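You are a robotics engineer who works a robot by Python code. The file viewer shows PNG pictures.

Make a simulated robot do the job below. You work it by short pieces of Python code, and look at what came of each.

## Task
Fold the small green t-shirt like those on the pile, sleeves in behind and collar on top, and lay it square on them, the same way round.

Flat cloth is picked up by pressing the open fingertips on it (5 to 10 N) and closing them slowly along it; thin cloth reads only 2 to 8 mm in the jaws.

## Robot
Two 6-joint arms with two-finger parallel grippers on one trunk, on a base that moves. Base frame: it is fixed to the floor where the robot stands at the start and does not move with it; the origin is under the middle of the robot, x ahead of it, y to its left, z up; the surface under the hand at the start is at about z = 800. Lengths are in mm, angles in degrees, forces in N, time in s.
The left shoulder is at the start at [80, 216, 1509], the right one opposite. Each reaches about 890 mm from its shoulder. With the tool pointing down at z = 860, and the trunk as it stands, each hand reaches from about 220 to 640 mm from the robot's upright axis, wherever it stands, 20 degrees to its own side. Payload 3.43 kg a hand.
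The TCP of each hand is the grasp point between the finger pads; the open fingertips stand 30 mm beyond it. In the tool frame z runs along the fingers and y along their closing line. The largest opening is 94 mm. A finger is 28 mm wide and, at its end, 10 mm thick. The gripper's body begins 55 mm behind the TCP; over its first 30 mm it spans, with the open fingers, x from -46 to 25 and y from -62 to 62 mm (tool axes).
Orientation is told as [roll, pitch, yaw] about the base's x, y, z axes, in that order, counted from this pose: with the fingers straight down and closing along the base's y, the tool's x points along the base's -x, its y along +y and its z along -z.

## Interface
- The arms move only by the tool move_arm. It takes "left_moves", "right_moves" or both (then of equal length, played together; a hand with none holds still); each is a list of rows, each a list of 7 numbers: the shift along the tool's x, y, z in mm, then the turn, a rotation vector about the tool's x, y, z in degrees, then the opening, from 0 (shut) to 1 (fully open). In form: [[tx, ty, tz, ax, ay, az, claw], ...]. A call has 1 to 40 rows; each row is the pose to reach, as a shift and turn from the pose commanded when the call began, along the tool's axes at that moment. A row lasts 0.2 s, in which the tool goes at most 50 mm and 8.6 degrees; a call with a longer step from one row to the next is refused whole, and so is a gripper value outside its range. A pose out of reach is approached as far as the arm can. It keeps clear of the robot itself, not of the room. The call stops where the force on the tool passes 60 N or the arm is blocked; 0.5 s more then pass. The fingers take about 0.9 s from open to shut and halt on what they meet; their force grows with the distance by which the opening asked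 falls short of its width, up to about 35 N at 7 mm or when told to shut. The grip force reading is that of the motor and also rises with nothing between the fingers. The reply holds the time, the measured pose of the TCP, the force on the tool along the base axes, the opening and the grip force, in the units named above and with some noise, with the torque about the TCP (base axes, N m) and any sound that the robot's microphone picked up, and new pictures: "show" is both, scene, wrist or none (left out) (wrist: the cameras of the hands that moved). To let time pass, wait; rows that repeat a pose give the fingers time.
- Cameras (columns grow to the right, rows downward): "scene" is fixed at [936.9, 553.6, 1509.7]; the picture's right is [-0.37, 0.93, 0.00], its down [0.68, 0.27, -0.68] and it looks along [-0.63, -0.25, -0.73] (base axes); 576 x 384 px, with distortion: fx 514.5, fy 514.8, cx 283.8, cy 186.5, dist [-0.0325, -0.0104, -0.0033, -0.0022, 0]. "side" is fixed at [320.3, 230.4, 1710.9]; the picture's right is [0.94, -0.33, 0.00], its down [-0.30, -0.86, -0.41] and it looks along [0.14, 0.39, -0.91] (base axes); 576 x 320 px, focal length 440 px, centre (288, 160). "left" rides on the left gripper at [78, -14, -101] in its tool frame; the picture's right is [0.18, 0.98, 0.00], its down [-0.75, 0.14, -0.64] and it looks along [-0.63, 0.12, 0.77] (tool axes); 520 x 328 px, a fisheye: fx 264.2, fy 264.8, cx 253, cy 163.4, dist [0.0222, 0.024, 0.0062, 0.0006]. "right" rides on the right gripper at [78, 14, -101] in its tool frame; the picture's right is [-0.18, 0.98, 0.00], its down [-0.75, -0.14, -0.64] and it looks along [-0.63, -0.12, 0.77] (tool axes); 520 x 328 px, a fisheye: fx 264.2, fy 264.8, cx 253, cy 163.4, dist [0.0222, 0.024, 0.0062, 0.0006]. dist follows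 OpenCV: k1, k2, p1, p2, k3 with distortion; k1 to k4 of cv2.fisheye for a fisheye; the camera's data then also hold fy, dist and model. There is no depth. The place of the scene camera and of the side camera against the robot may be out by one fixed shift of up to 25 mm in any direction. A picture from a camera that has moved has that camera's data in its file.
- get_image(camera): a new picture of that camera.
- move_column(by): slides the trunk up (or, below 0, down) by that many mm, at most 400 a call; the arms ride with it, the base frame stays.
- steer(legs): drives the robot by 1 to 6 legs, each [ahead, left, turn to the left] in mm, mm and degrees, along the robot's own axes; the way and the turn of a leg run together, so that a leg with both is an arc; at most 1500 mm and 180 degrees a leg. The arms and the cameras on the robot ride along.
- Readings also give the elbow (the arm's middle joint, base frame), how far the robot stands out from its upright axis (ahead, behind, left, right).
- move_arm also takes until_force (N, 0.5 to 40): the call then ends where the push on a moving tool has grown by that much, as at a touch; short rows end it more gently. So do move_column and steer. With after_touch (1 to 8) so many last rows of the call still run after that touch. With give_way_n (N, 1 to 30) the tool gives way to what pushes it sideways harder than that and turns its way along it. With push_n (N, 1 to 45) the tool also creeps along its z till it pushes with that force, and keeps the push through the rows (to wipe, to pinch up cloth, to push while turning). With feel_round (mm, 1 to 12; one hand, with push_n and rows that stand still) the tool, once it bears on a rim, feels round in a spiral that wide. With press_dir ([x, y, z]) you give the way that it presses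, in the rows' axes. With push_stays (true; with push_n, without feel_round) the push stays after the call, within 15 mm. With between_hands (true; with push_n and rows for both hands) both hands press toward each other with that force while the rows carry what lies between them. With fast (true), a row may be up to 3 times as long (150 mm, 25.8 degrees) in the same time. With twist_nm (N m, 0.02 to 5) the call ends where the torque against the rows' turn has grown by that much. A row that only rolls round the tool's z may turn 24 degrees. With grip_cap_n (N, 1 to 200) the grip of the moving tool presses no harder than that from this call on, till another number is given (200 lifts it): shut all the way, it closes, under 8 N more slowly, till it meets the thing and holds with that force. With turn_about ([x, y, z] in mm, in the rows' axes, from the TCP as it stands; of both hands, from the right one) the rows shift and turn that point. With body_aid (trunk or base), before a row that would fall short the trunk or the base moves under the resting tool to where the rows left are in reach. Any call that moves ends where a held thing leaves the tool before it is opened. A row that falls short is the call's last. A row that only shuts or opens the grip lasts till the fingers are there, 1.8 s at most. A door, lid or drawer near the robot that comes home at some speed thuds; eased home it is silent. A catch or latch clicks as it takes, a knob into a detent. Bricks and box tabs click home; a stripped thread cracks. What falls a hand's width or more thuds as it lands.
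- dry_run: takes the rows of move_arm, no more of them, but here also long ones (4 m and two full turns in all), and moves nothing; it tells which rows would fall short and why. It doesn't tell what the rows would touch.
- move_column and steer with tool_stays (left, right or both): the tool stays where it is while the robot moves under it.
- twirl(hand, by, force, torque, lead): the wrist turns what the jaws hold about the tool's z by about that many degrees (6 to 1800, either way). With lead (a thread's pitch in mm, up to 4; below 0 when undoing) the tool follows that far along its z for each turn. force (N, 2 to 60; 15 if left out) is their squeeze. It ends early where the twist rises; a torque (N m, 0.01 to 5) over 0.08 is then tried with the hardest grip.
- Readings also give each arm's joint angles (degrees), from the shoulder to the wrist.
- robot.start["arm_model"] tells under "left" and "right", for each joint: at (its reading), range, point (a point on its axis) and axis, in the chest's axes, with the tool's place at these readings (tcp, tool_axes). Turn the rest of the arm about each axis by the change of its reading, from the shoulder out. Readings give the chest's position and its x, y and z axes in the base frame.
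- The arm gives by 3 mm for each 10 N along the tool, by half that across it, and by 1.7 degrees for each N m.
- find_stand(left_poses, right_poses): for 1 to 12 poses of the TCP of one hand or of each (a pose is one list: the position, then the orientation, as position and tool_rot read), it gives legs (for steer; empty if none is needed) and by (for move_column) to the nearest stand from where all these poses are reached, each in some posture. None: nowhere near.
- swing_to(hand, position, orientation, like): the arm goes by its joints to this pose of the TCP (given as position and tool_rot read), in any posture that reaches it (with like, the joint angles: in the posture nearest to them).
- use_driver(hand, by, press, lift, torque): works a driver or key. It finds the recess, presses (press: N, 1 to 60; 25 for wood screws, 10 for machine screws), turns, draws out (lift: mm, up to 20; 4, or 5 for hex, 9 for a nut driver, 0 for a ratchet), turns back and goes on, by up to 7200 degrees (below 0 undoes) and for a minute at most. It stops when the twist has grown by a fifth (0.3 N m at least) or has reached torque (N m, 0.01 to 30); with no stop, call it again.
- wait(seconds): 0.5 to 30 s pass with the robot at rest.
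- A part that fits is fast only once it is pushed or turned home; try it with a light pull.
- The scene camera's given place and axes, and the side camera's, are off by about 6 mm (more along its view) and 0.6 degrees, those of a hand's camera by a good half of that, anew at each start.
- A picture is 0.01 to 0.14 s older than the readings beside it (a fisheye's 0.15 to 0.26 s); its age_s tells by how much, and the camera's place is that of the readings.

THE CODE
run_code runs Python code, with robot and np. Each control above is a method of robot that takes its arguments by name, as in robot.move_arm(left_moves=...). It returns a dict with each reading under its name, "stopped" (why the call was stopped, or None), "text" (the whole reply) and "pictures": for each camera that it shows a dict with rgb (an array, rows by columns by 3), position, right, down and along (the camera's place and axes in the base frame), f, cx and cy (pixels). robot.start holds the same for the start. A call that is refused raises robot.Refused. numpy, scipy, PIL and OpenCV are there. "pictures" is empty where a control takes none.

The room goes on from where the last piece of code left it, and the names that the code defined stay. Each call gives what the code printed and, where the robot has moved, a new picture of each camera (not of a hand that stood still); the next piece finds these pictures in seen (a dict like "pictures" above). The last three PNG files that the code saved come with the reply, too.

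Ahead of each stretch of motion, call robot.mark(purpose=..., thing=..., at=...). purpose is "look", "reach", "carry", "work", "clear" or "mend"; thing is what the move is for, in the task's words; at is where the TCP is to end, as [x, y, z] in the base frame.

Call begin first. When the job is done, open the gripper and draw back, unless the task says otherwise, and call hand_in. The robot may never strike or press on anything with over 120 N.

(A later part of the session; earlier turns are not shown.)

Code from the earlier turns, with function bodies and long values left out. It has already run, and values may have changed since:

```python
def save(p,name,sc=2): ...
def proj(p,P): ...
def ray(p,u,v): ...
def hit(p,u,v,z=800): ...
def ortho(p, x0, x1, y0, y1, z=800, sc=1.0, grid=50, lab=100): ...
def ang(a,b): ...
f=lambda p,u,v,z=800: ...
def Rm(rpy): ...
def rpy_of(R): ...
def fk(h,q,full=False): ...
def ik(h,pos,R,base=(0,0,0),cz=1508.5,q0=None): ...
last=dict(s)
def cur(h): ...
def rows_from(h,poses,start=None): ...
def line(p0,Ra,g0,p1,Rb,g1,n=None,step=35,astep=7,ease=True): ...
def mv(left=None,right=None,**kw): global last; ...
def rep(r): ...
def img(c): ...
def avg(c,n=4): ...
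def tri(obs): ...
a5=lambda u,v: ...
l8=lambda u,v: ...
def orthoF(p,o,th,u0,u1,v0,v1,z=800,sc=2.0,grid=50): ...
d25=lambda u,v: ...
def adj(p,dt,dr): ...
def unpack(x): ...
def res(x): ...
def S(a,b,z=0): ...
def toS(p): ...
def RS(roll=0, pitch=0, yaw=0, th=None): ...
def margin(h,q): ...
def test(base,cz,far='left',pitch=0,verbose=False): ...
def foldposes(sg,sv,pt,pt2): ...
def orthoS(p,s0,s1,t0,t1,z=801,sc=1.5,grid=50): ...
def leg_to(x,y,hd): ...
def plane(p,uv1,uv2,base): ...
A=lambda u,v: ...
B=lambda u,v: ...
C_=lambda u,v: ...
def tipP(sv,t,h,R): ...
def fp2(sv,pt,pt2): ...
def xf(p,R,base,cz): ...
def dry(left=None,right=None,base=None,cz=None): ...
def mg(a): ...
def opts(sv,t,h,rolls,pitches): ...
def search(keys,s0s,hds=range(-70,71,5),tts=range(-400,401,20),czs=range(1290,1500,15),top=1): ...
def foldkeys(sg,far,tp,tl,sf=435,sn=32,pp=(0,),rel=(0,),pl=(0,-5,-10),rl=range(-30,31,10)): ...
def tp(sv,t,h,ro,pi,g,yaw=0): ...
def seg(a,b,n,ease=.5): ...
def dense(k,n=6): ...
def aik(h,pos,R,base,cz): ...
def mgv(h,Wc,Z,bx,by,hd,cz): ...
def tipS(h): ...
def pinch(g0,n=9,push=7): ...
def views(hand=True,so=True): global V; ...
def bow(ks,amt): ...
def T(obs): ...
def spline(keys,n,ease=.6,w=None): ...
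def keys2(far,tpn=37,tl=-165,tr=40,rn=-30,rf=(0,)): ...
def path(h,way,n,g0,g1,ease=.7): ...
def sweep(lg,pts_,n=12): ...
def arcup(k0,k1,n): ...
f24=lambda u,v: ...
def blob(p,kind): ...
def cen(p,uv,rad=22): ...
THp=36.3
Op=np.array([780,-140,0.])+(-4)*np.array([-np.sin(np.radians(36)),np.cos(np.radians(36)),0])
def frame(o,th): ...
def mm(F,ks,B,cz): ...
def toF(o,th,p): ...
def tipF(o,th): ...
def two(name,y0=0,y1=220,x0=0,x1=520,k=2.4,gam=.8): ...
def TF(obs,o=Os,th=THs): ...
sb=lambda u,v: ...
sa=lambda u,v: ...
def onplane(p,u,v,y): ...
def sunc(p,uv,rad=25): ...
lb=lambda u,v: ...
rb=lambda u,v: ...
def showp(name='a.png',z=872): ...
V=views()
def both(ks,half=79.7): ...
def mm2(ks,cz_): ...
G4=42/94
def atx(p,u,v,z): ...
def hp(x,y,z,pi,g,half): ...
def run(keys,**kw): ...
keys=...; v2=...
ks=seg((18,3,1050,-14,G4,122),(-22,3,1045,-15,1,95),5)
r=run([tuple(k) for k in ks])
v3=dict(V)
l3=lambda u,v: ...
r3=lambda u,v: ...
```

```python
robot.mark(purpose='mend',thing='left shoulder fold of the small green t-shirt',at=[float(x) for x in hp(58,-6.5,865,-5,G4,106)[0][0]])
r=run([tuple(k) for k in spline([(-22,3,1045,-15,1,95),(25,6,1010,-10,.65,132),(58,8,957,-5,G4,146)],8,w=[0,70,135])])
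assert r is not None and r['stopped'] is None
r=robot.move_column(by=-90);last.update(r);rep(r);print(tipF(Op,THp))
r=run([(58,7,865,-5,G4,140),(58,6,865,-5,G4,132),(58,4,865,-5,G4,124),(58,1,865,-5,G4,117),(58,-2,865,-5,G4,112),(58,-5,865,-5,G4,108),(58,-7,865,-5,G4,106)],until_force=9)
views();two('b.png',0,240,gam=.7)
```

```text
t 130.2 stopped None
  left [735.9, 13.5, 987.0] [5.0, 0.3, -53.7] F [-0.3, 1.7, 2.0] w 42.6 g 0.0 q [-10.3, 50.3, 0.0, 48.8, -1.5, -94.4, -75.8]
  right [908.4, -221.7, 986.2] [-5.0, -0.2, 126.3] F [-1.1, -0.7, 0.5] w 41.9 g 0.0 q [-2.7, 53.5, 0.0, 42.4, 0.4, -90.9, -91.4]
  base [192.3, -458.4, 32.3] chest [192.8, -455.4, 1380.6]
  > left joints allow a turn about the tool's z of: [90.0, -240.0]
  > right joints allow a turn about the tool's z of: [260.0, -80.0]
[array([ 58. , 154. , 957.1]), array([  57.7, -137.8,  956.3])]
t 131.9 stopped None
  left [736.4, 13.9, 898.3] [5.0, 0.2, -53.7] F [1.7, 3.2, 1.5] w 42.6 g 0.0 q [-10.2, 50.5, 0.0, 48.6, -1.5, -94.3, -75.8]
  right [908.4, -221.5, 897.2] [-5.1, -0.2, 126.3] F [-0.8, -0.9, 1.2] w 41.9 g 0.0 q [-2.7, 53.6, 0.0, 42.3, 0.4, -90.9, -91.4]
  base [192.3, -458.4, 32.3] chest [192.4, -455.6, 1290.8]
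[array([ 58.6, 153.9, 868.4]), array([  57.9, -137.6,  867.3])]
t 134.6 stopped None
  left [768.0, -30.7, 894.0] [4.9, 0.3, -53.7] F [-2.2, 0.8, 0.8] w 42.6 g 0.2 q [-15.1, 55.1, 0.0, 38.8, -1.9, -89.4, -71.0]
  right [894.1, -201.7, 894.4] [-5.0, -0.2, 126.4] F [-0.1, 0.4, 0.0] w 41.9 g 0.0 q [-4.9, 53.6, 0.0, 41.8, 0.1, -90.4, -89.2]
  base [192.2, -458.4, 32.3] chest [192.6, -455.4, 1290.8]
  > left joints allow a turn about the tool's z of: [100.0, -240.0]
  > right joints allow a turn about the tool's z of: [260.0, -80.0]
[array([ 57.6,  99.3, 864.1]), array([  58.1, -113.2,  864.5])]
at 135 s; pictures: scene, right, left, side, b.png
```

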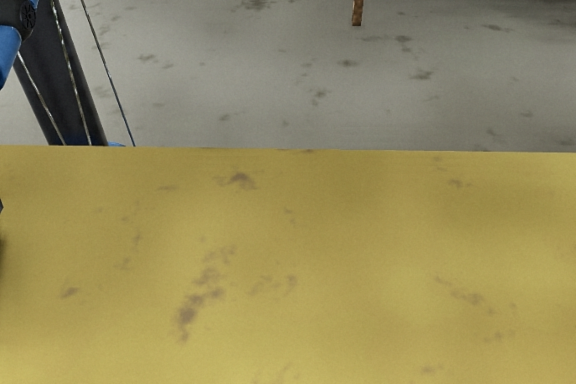

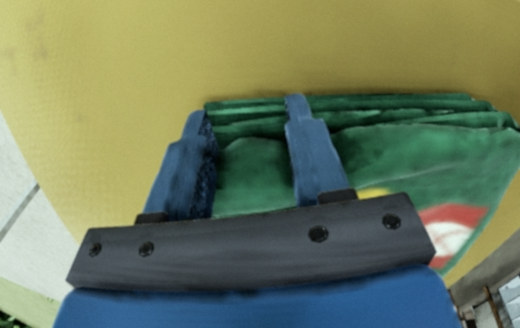

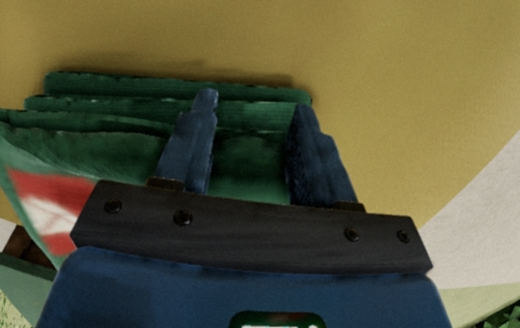

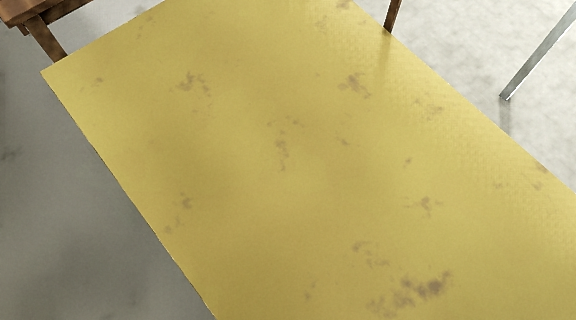

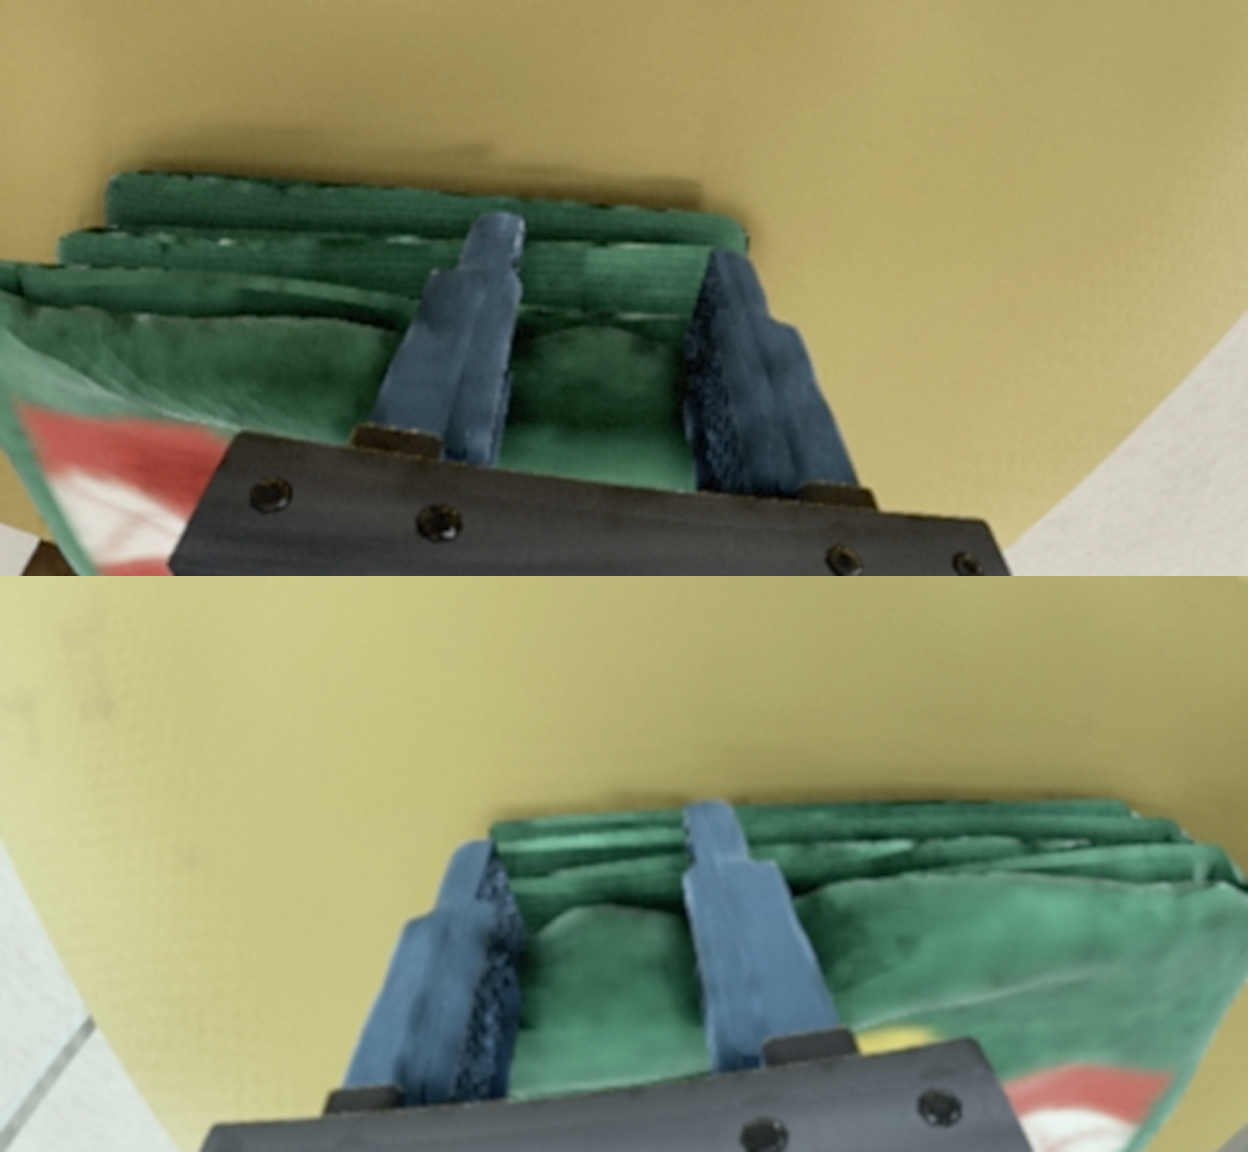

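```python
robot.mark(purpose='clear',thing='small green t-shirt on the pile',at=[float(x) for x in hp(-22,3,1045,-15,1,110)[0][0]])
r=run([(58,-4,864,-5,G4,111),(58,-1,864,-5,G4,120),(58,2,865,-5,G4,131),(56,3,872,-6,G4,142),(50,3,889,-7,G4,148),(38,3,911,-9,.55,147),(20,3,932,-12,.7,138),(0,3,946,-15,.85,126),(-14,3,953,-17,1,115),(-20,3,955,-18,1,110)])
assert r is not None and r['stopped'] is None
views();v4=dict(V)
r=robot.move_column(by=95);last.update(r);rep(r)
views();v5=dict(V);showp(z=875);two('c.png',0,240,gam=.7)
```

```text
t 137.1 stopped None
  left [691.2, -69.4, 983.3] [18.3, -0.4, -53.8] F [-0.2, -2.3, 0.5] w 94.1 g 0.1 q [-18.1, 34.3, 0.0, 93.6, -6.9, -110.5, -71.2]
  right [822.1, -246.2, 983.7] [-17.8, 0.1, 126.3] F [0.6, -0.6, -0.8] w 93.7 g 0.1 q [-6.0, 33.8, 0.0, 94.6, -0.8, -110.7, -88.5]
  base [192.2, -458.4, 32.3] chest [192.8, -455.5, 1290.8]
  > left joints allow a turn about the tool's z of: [100.0, -240.0]
  > right joints allow a turn about the tool's z of: [260.0, -80.0]
[array([-20.3, 113.3, 954.8]), array([ -19.8, -106.6,  955.1])]
t 138.8 stopped None
  left [691.8, -68.7, 1077.6] [18.3, -0.4, -53.8] F [-2.2, -2.3, -1.1] w 94.1 g 0.0 q [-18.0, 34.4, 0.0, 93.4, -6.8, -110.5, -71.3]
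  right [822.6, -246.6, 1078.3] [-17.7, 0.1, 126.3] F [-0.8, -0.2, -0.7] w 93.7 g 0.0 q [-6.0, 33.9, 0.0, 94.6, -0.8, -110.8, -88.5]
  base [192.2, -458.4, 32.3] chest [193.0, -455.3, 1384.9]
at 139 s; pictures: scene, right, left, side, a.png, c.png
```

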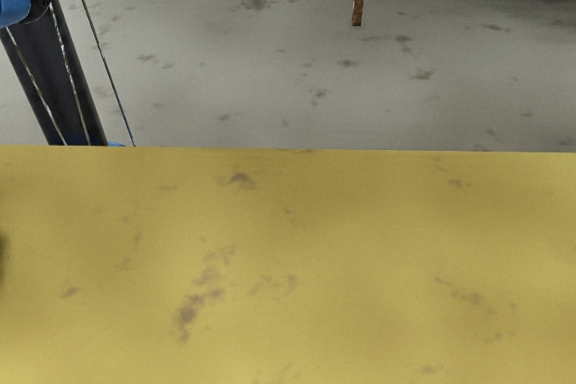

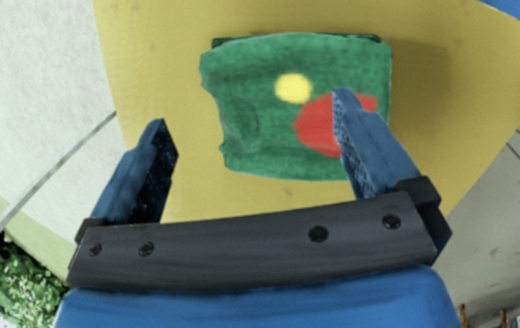

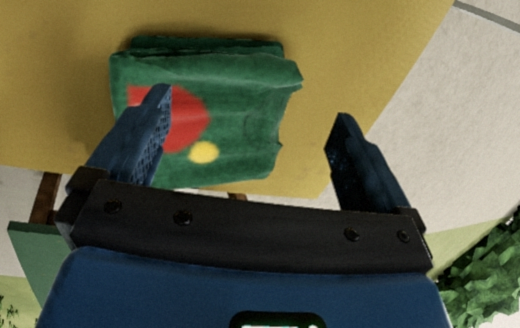

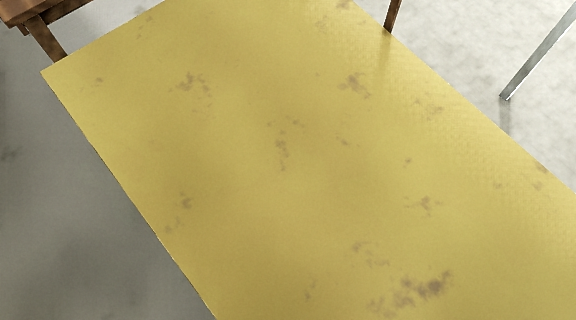

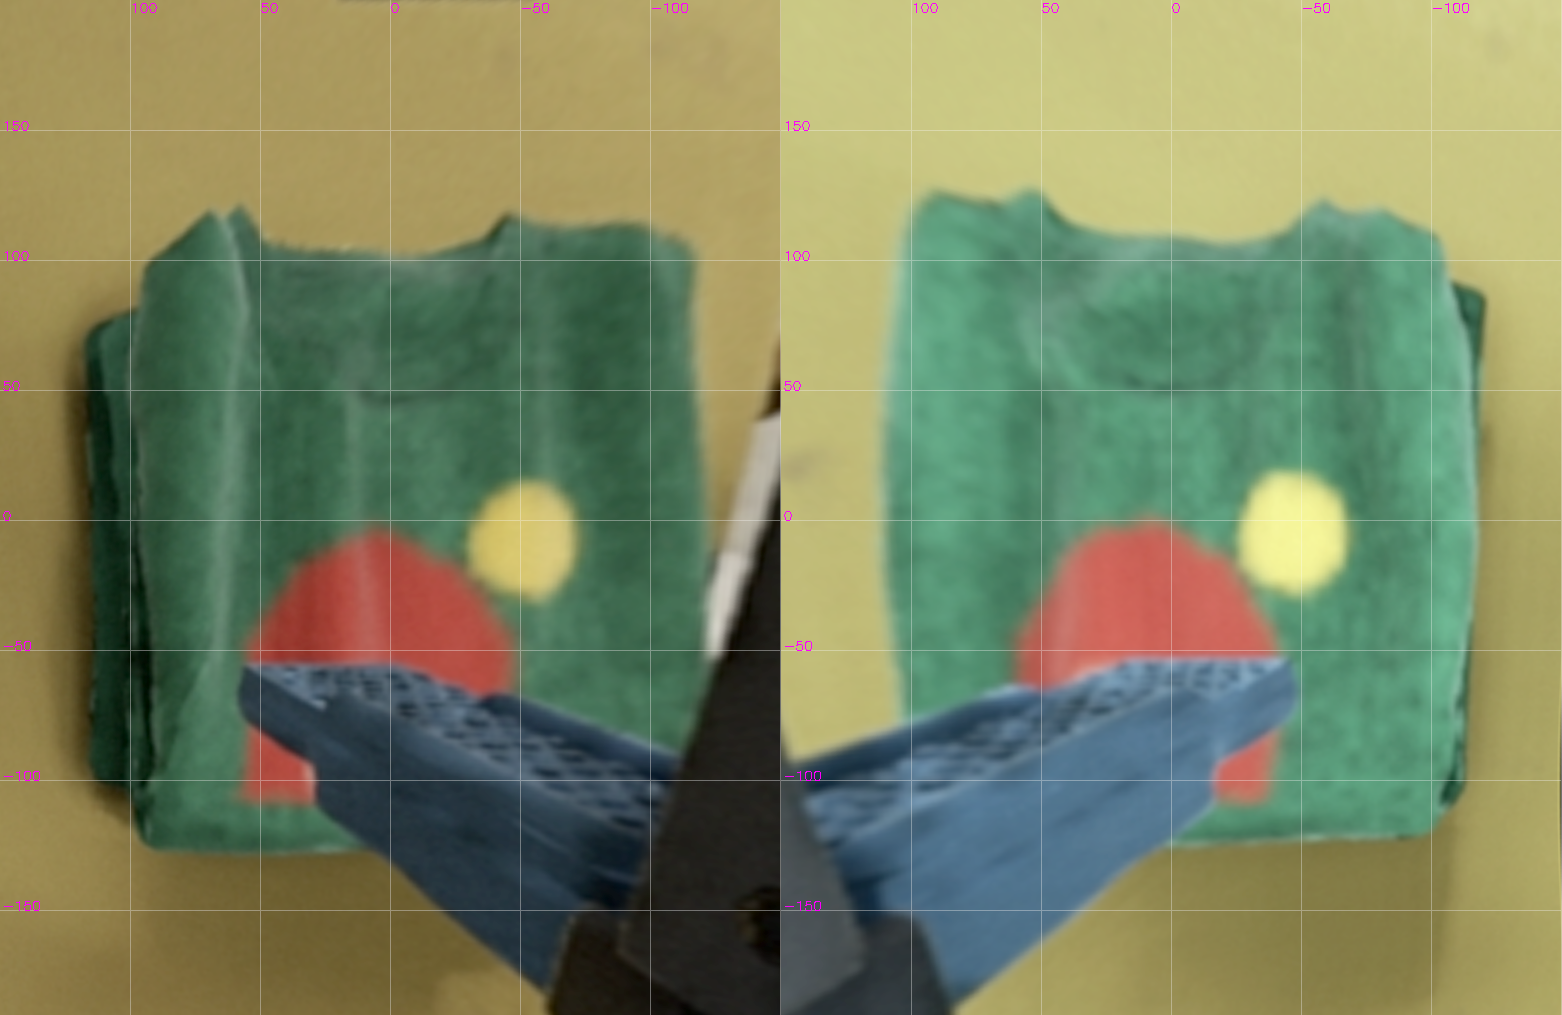

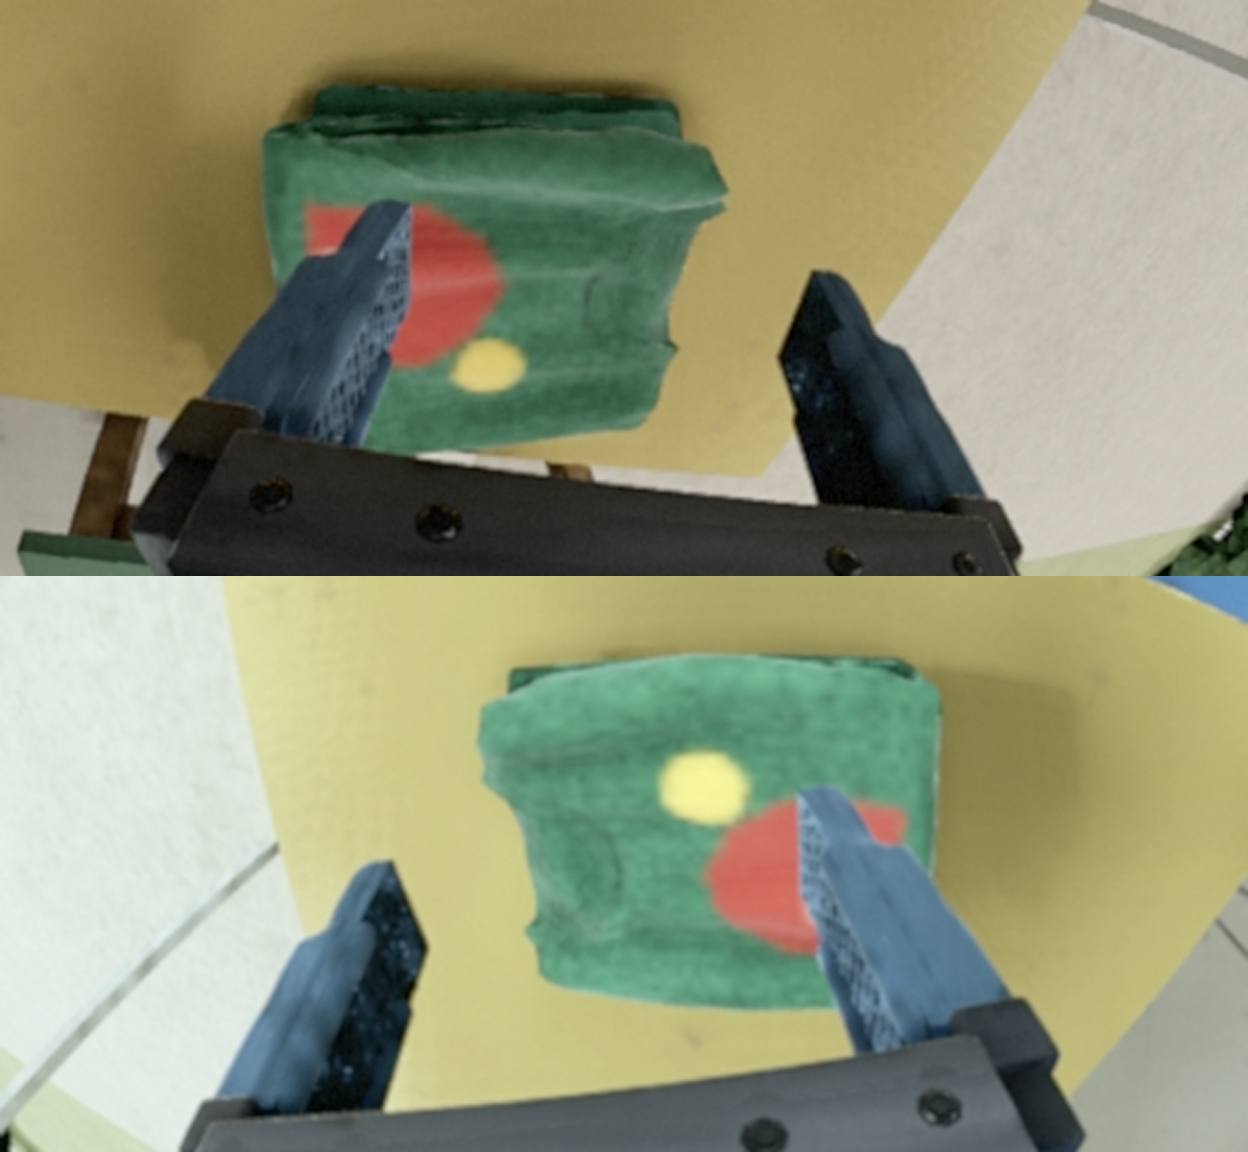

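```python
l5=lambda u,v:(v5['left'],*f24(u,v));r5=lambda u,v:(v5['right'],*f24(u,v-576))
for nm,a,b in(('sun',(490,365),(705,788)),('barn apex',(504,284),(706,877)),('neck L',(725,207),(526,932)),('neck R',(678,349),(483,777)),('shoulder L peak',(728,189),(541,970)),('shoulder R peak',(659,405),(478,742))):
    print(nm,TF([l5(*a),r5(*b)],Op,THp))
for nm,p,uv in(('L own',v5['left'],(580,128)),('L from right',v5['right'],(660,1003-576)),('L from right x90',v5['right'],(565,984-576)),('R own',v5['right'],(700,653-576)),('R from left',v5['left'],(490,444)),('R from left x90',v5['left'],(620,429))):
    print(nm,[atx(p,*uv,z) for z in(860,870,880,890,900)])
Vs=V;V=v4;two('a.png',0,240,gam=.7);showp('b.png',z=885);V=Vs
```

```text
sun (array([ -7., -48., 877.]), [np.float64(0.6), np.float64(0.6)])
barn apex (array([ -2.,   7., 876.]), [np.float64(1.3), np.float64(1.3)])
neck L (array([126.,  56., 870.]), [np.float64(2.5), np.float64(2.5)])
neck R (array([128., -56., 863.]), [np.float64(1.7), np.float64(1.7)])
shoulder L peak (array([113.,  75., 887.]), [np.float64(2.3), np.float64(2.3)])
shoulder R peak (array([111., -86., 885.]), [np.float64(0.6), np.float64(0.6)])
L own [array([ 30.,  94., 860.]), array([ 27.,  97., 870.]), array([ 23., 100., 880.]), array([ 20., 103., 890.]), array([ 17., 106., 900.])]
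L from right [array([ 46., 125., 860.]), array([ 42., 115., 870.]), array([ 38., 105., 880.]), array([ 35.,  95., 890.]), array([ 31.,  85., 900.])]
L from right x90 [array([118., 113., 860.]), array([112., 104., 870.]), array([105.,  94., 880.]), array([ 99.,  85., 890.]), array([ 93.,  75., 900.])]
R own [array([  -9., -114.,  860.]), array([ -11., -117.,  870.]), array([ -13., -119.,  880.]), array([ -15., -121.,  890.]), array([ -17., -124.,  900.])]
R from left [array([   1., -135.,  860.]), array([  -2., -124.,  870.]), array([  -4., -114.,  880.]), array([  -7., -103.,  890.]), array([ -9., -92., 900.])]
R from left x90 [array([ 100., -132.,  860.]), array([  94., -121.,  870.]), array([  88., -111.,  880.]), array([  83., -100.,  890.]), array([ 77., -90., 900.])]
at 139 s; pictures: a.png, b.png
```

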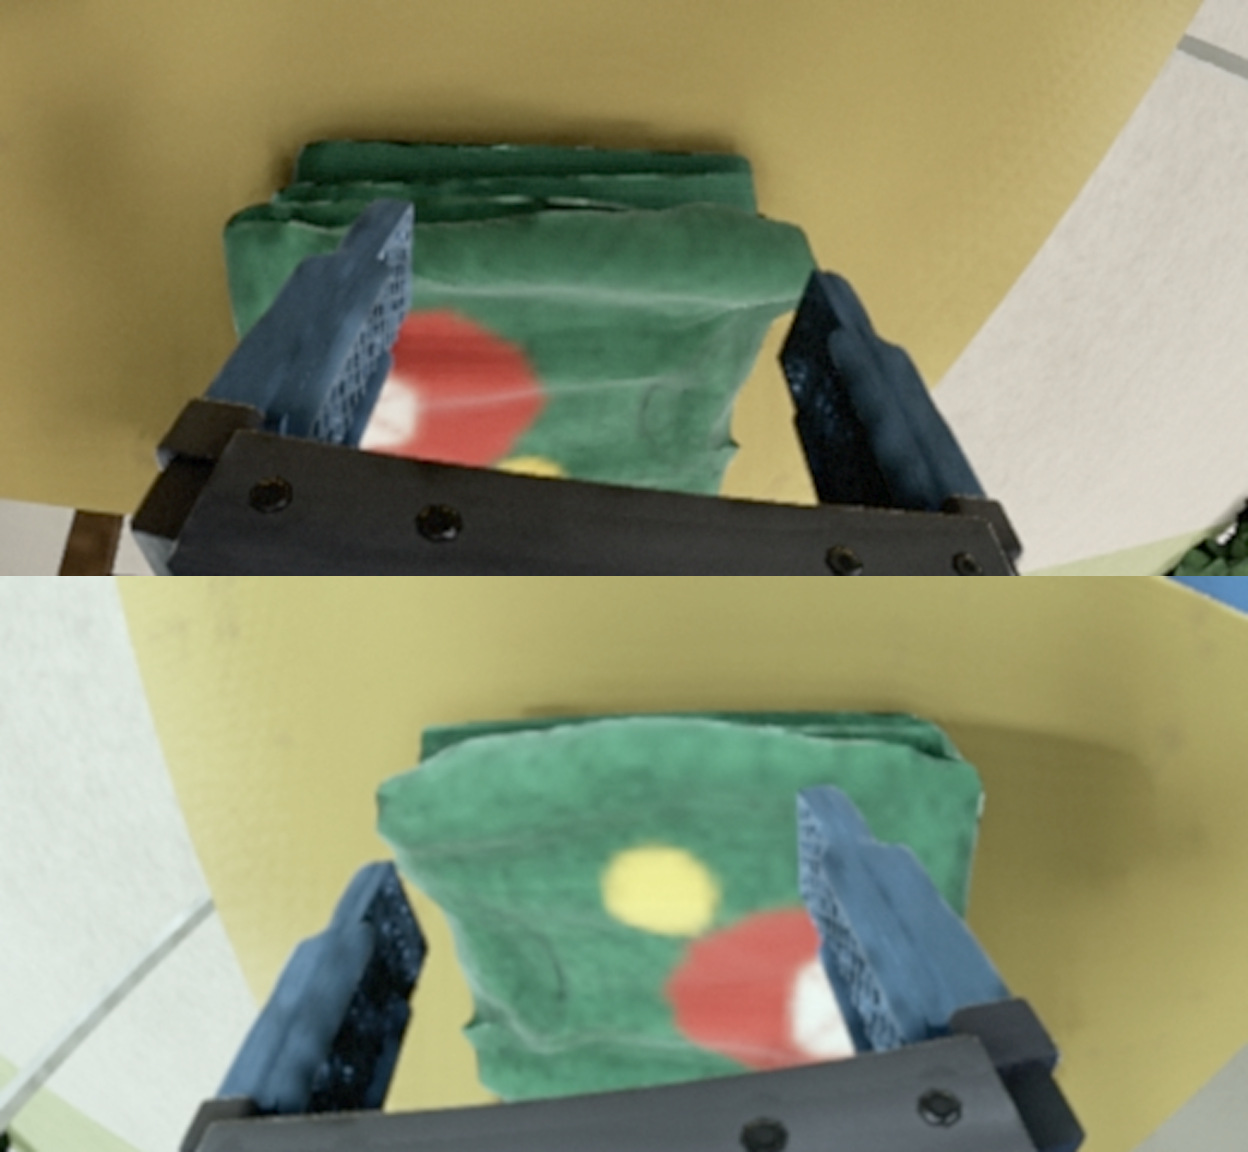

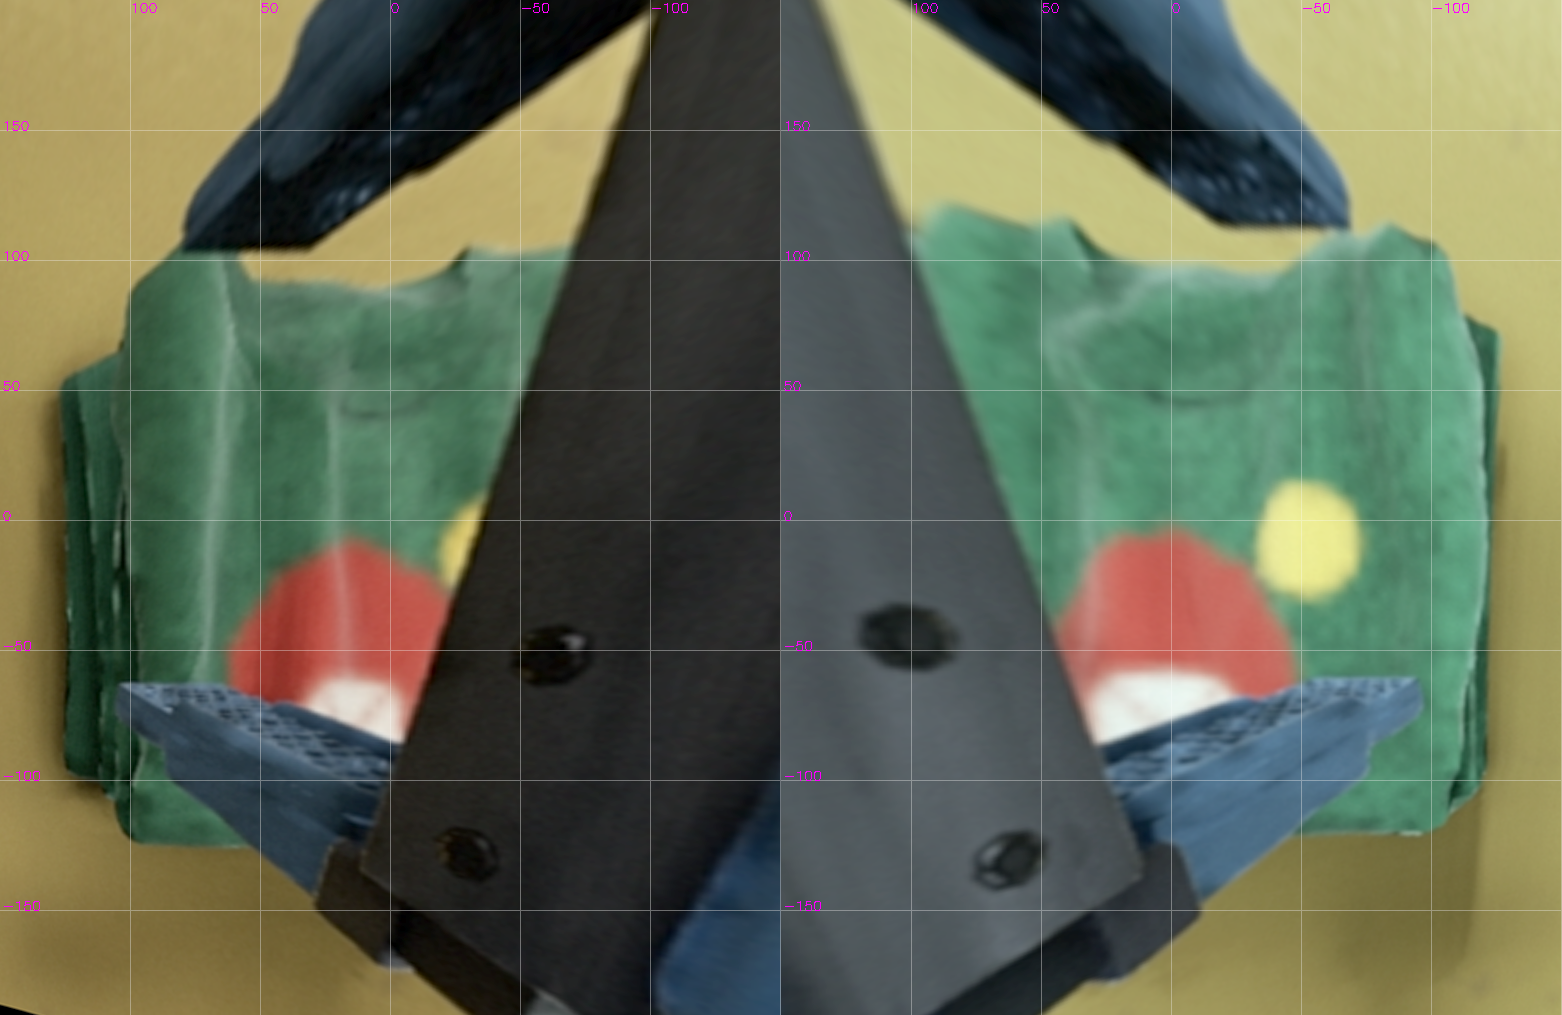

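Request:
hand_in()

```text
Handed in.
```

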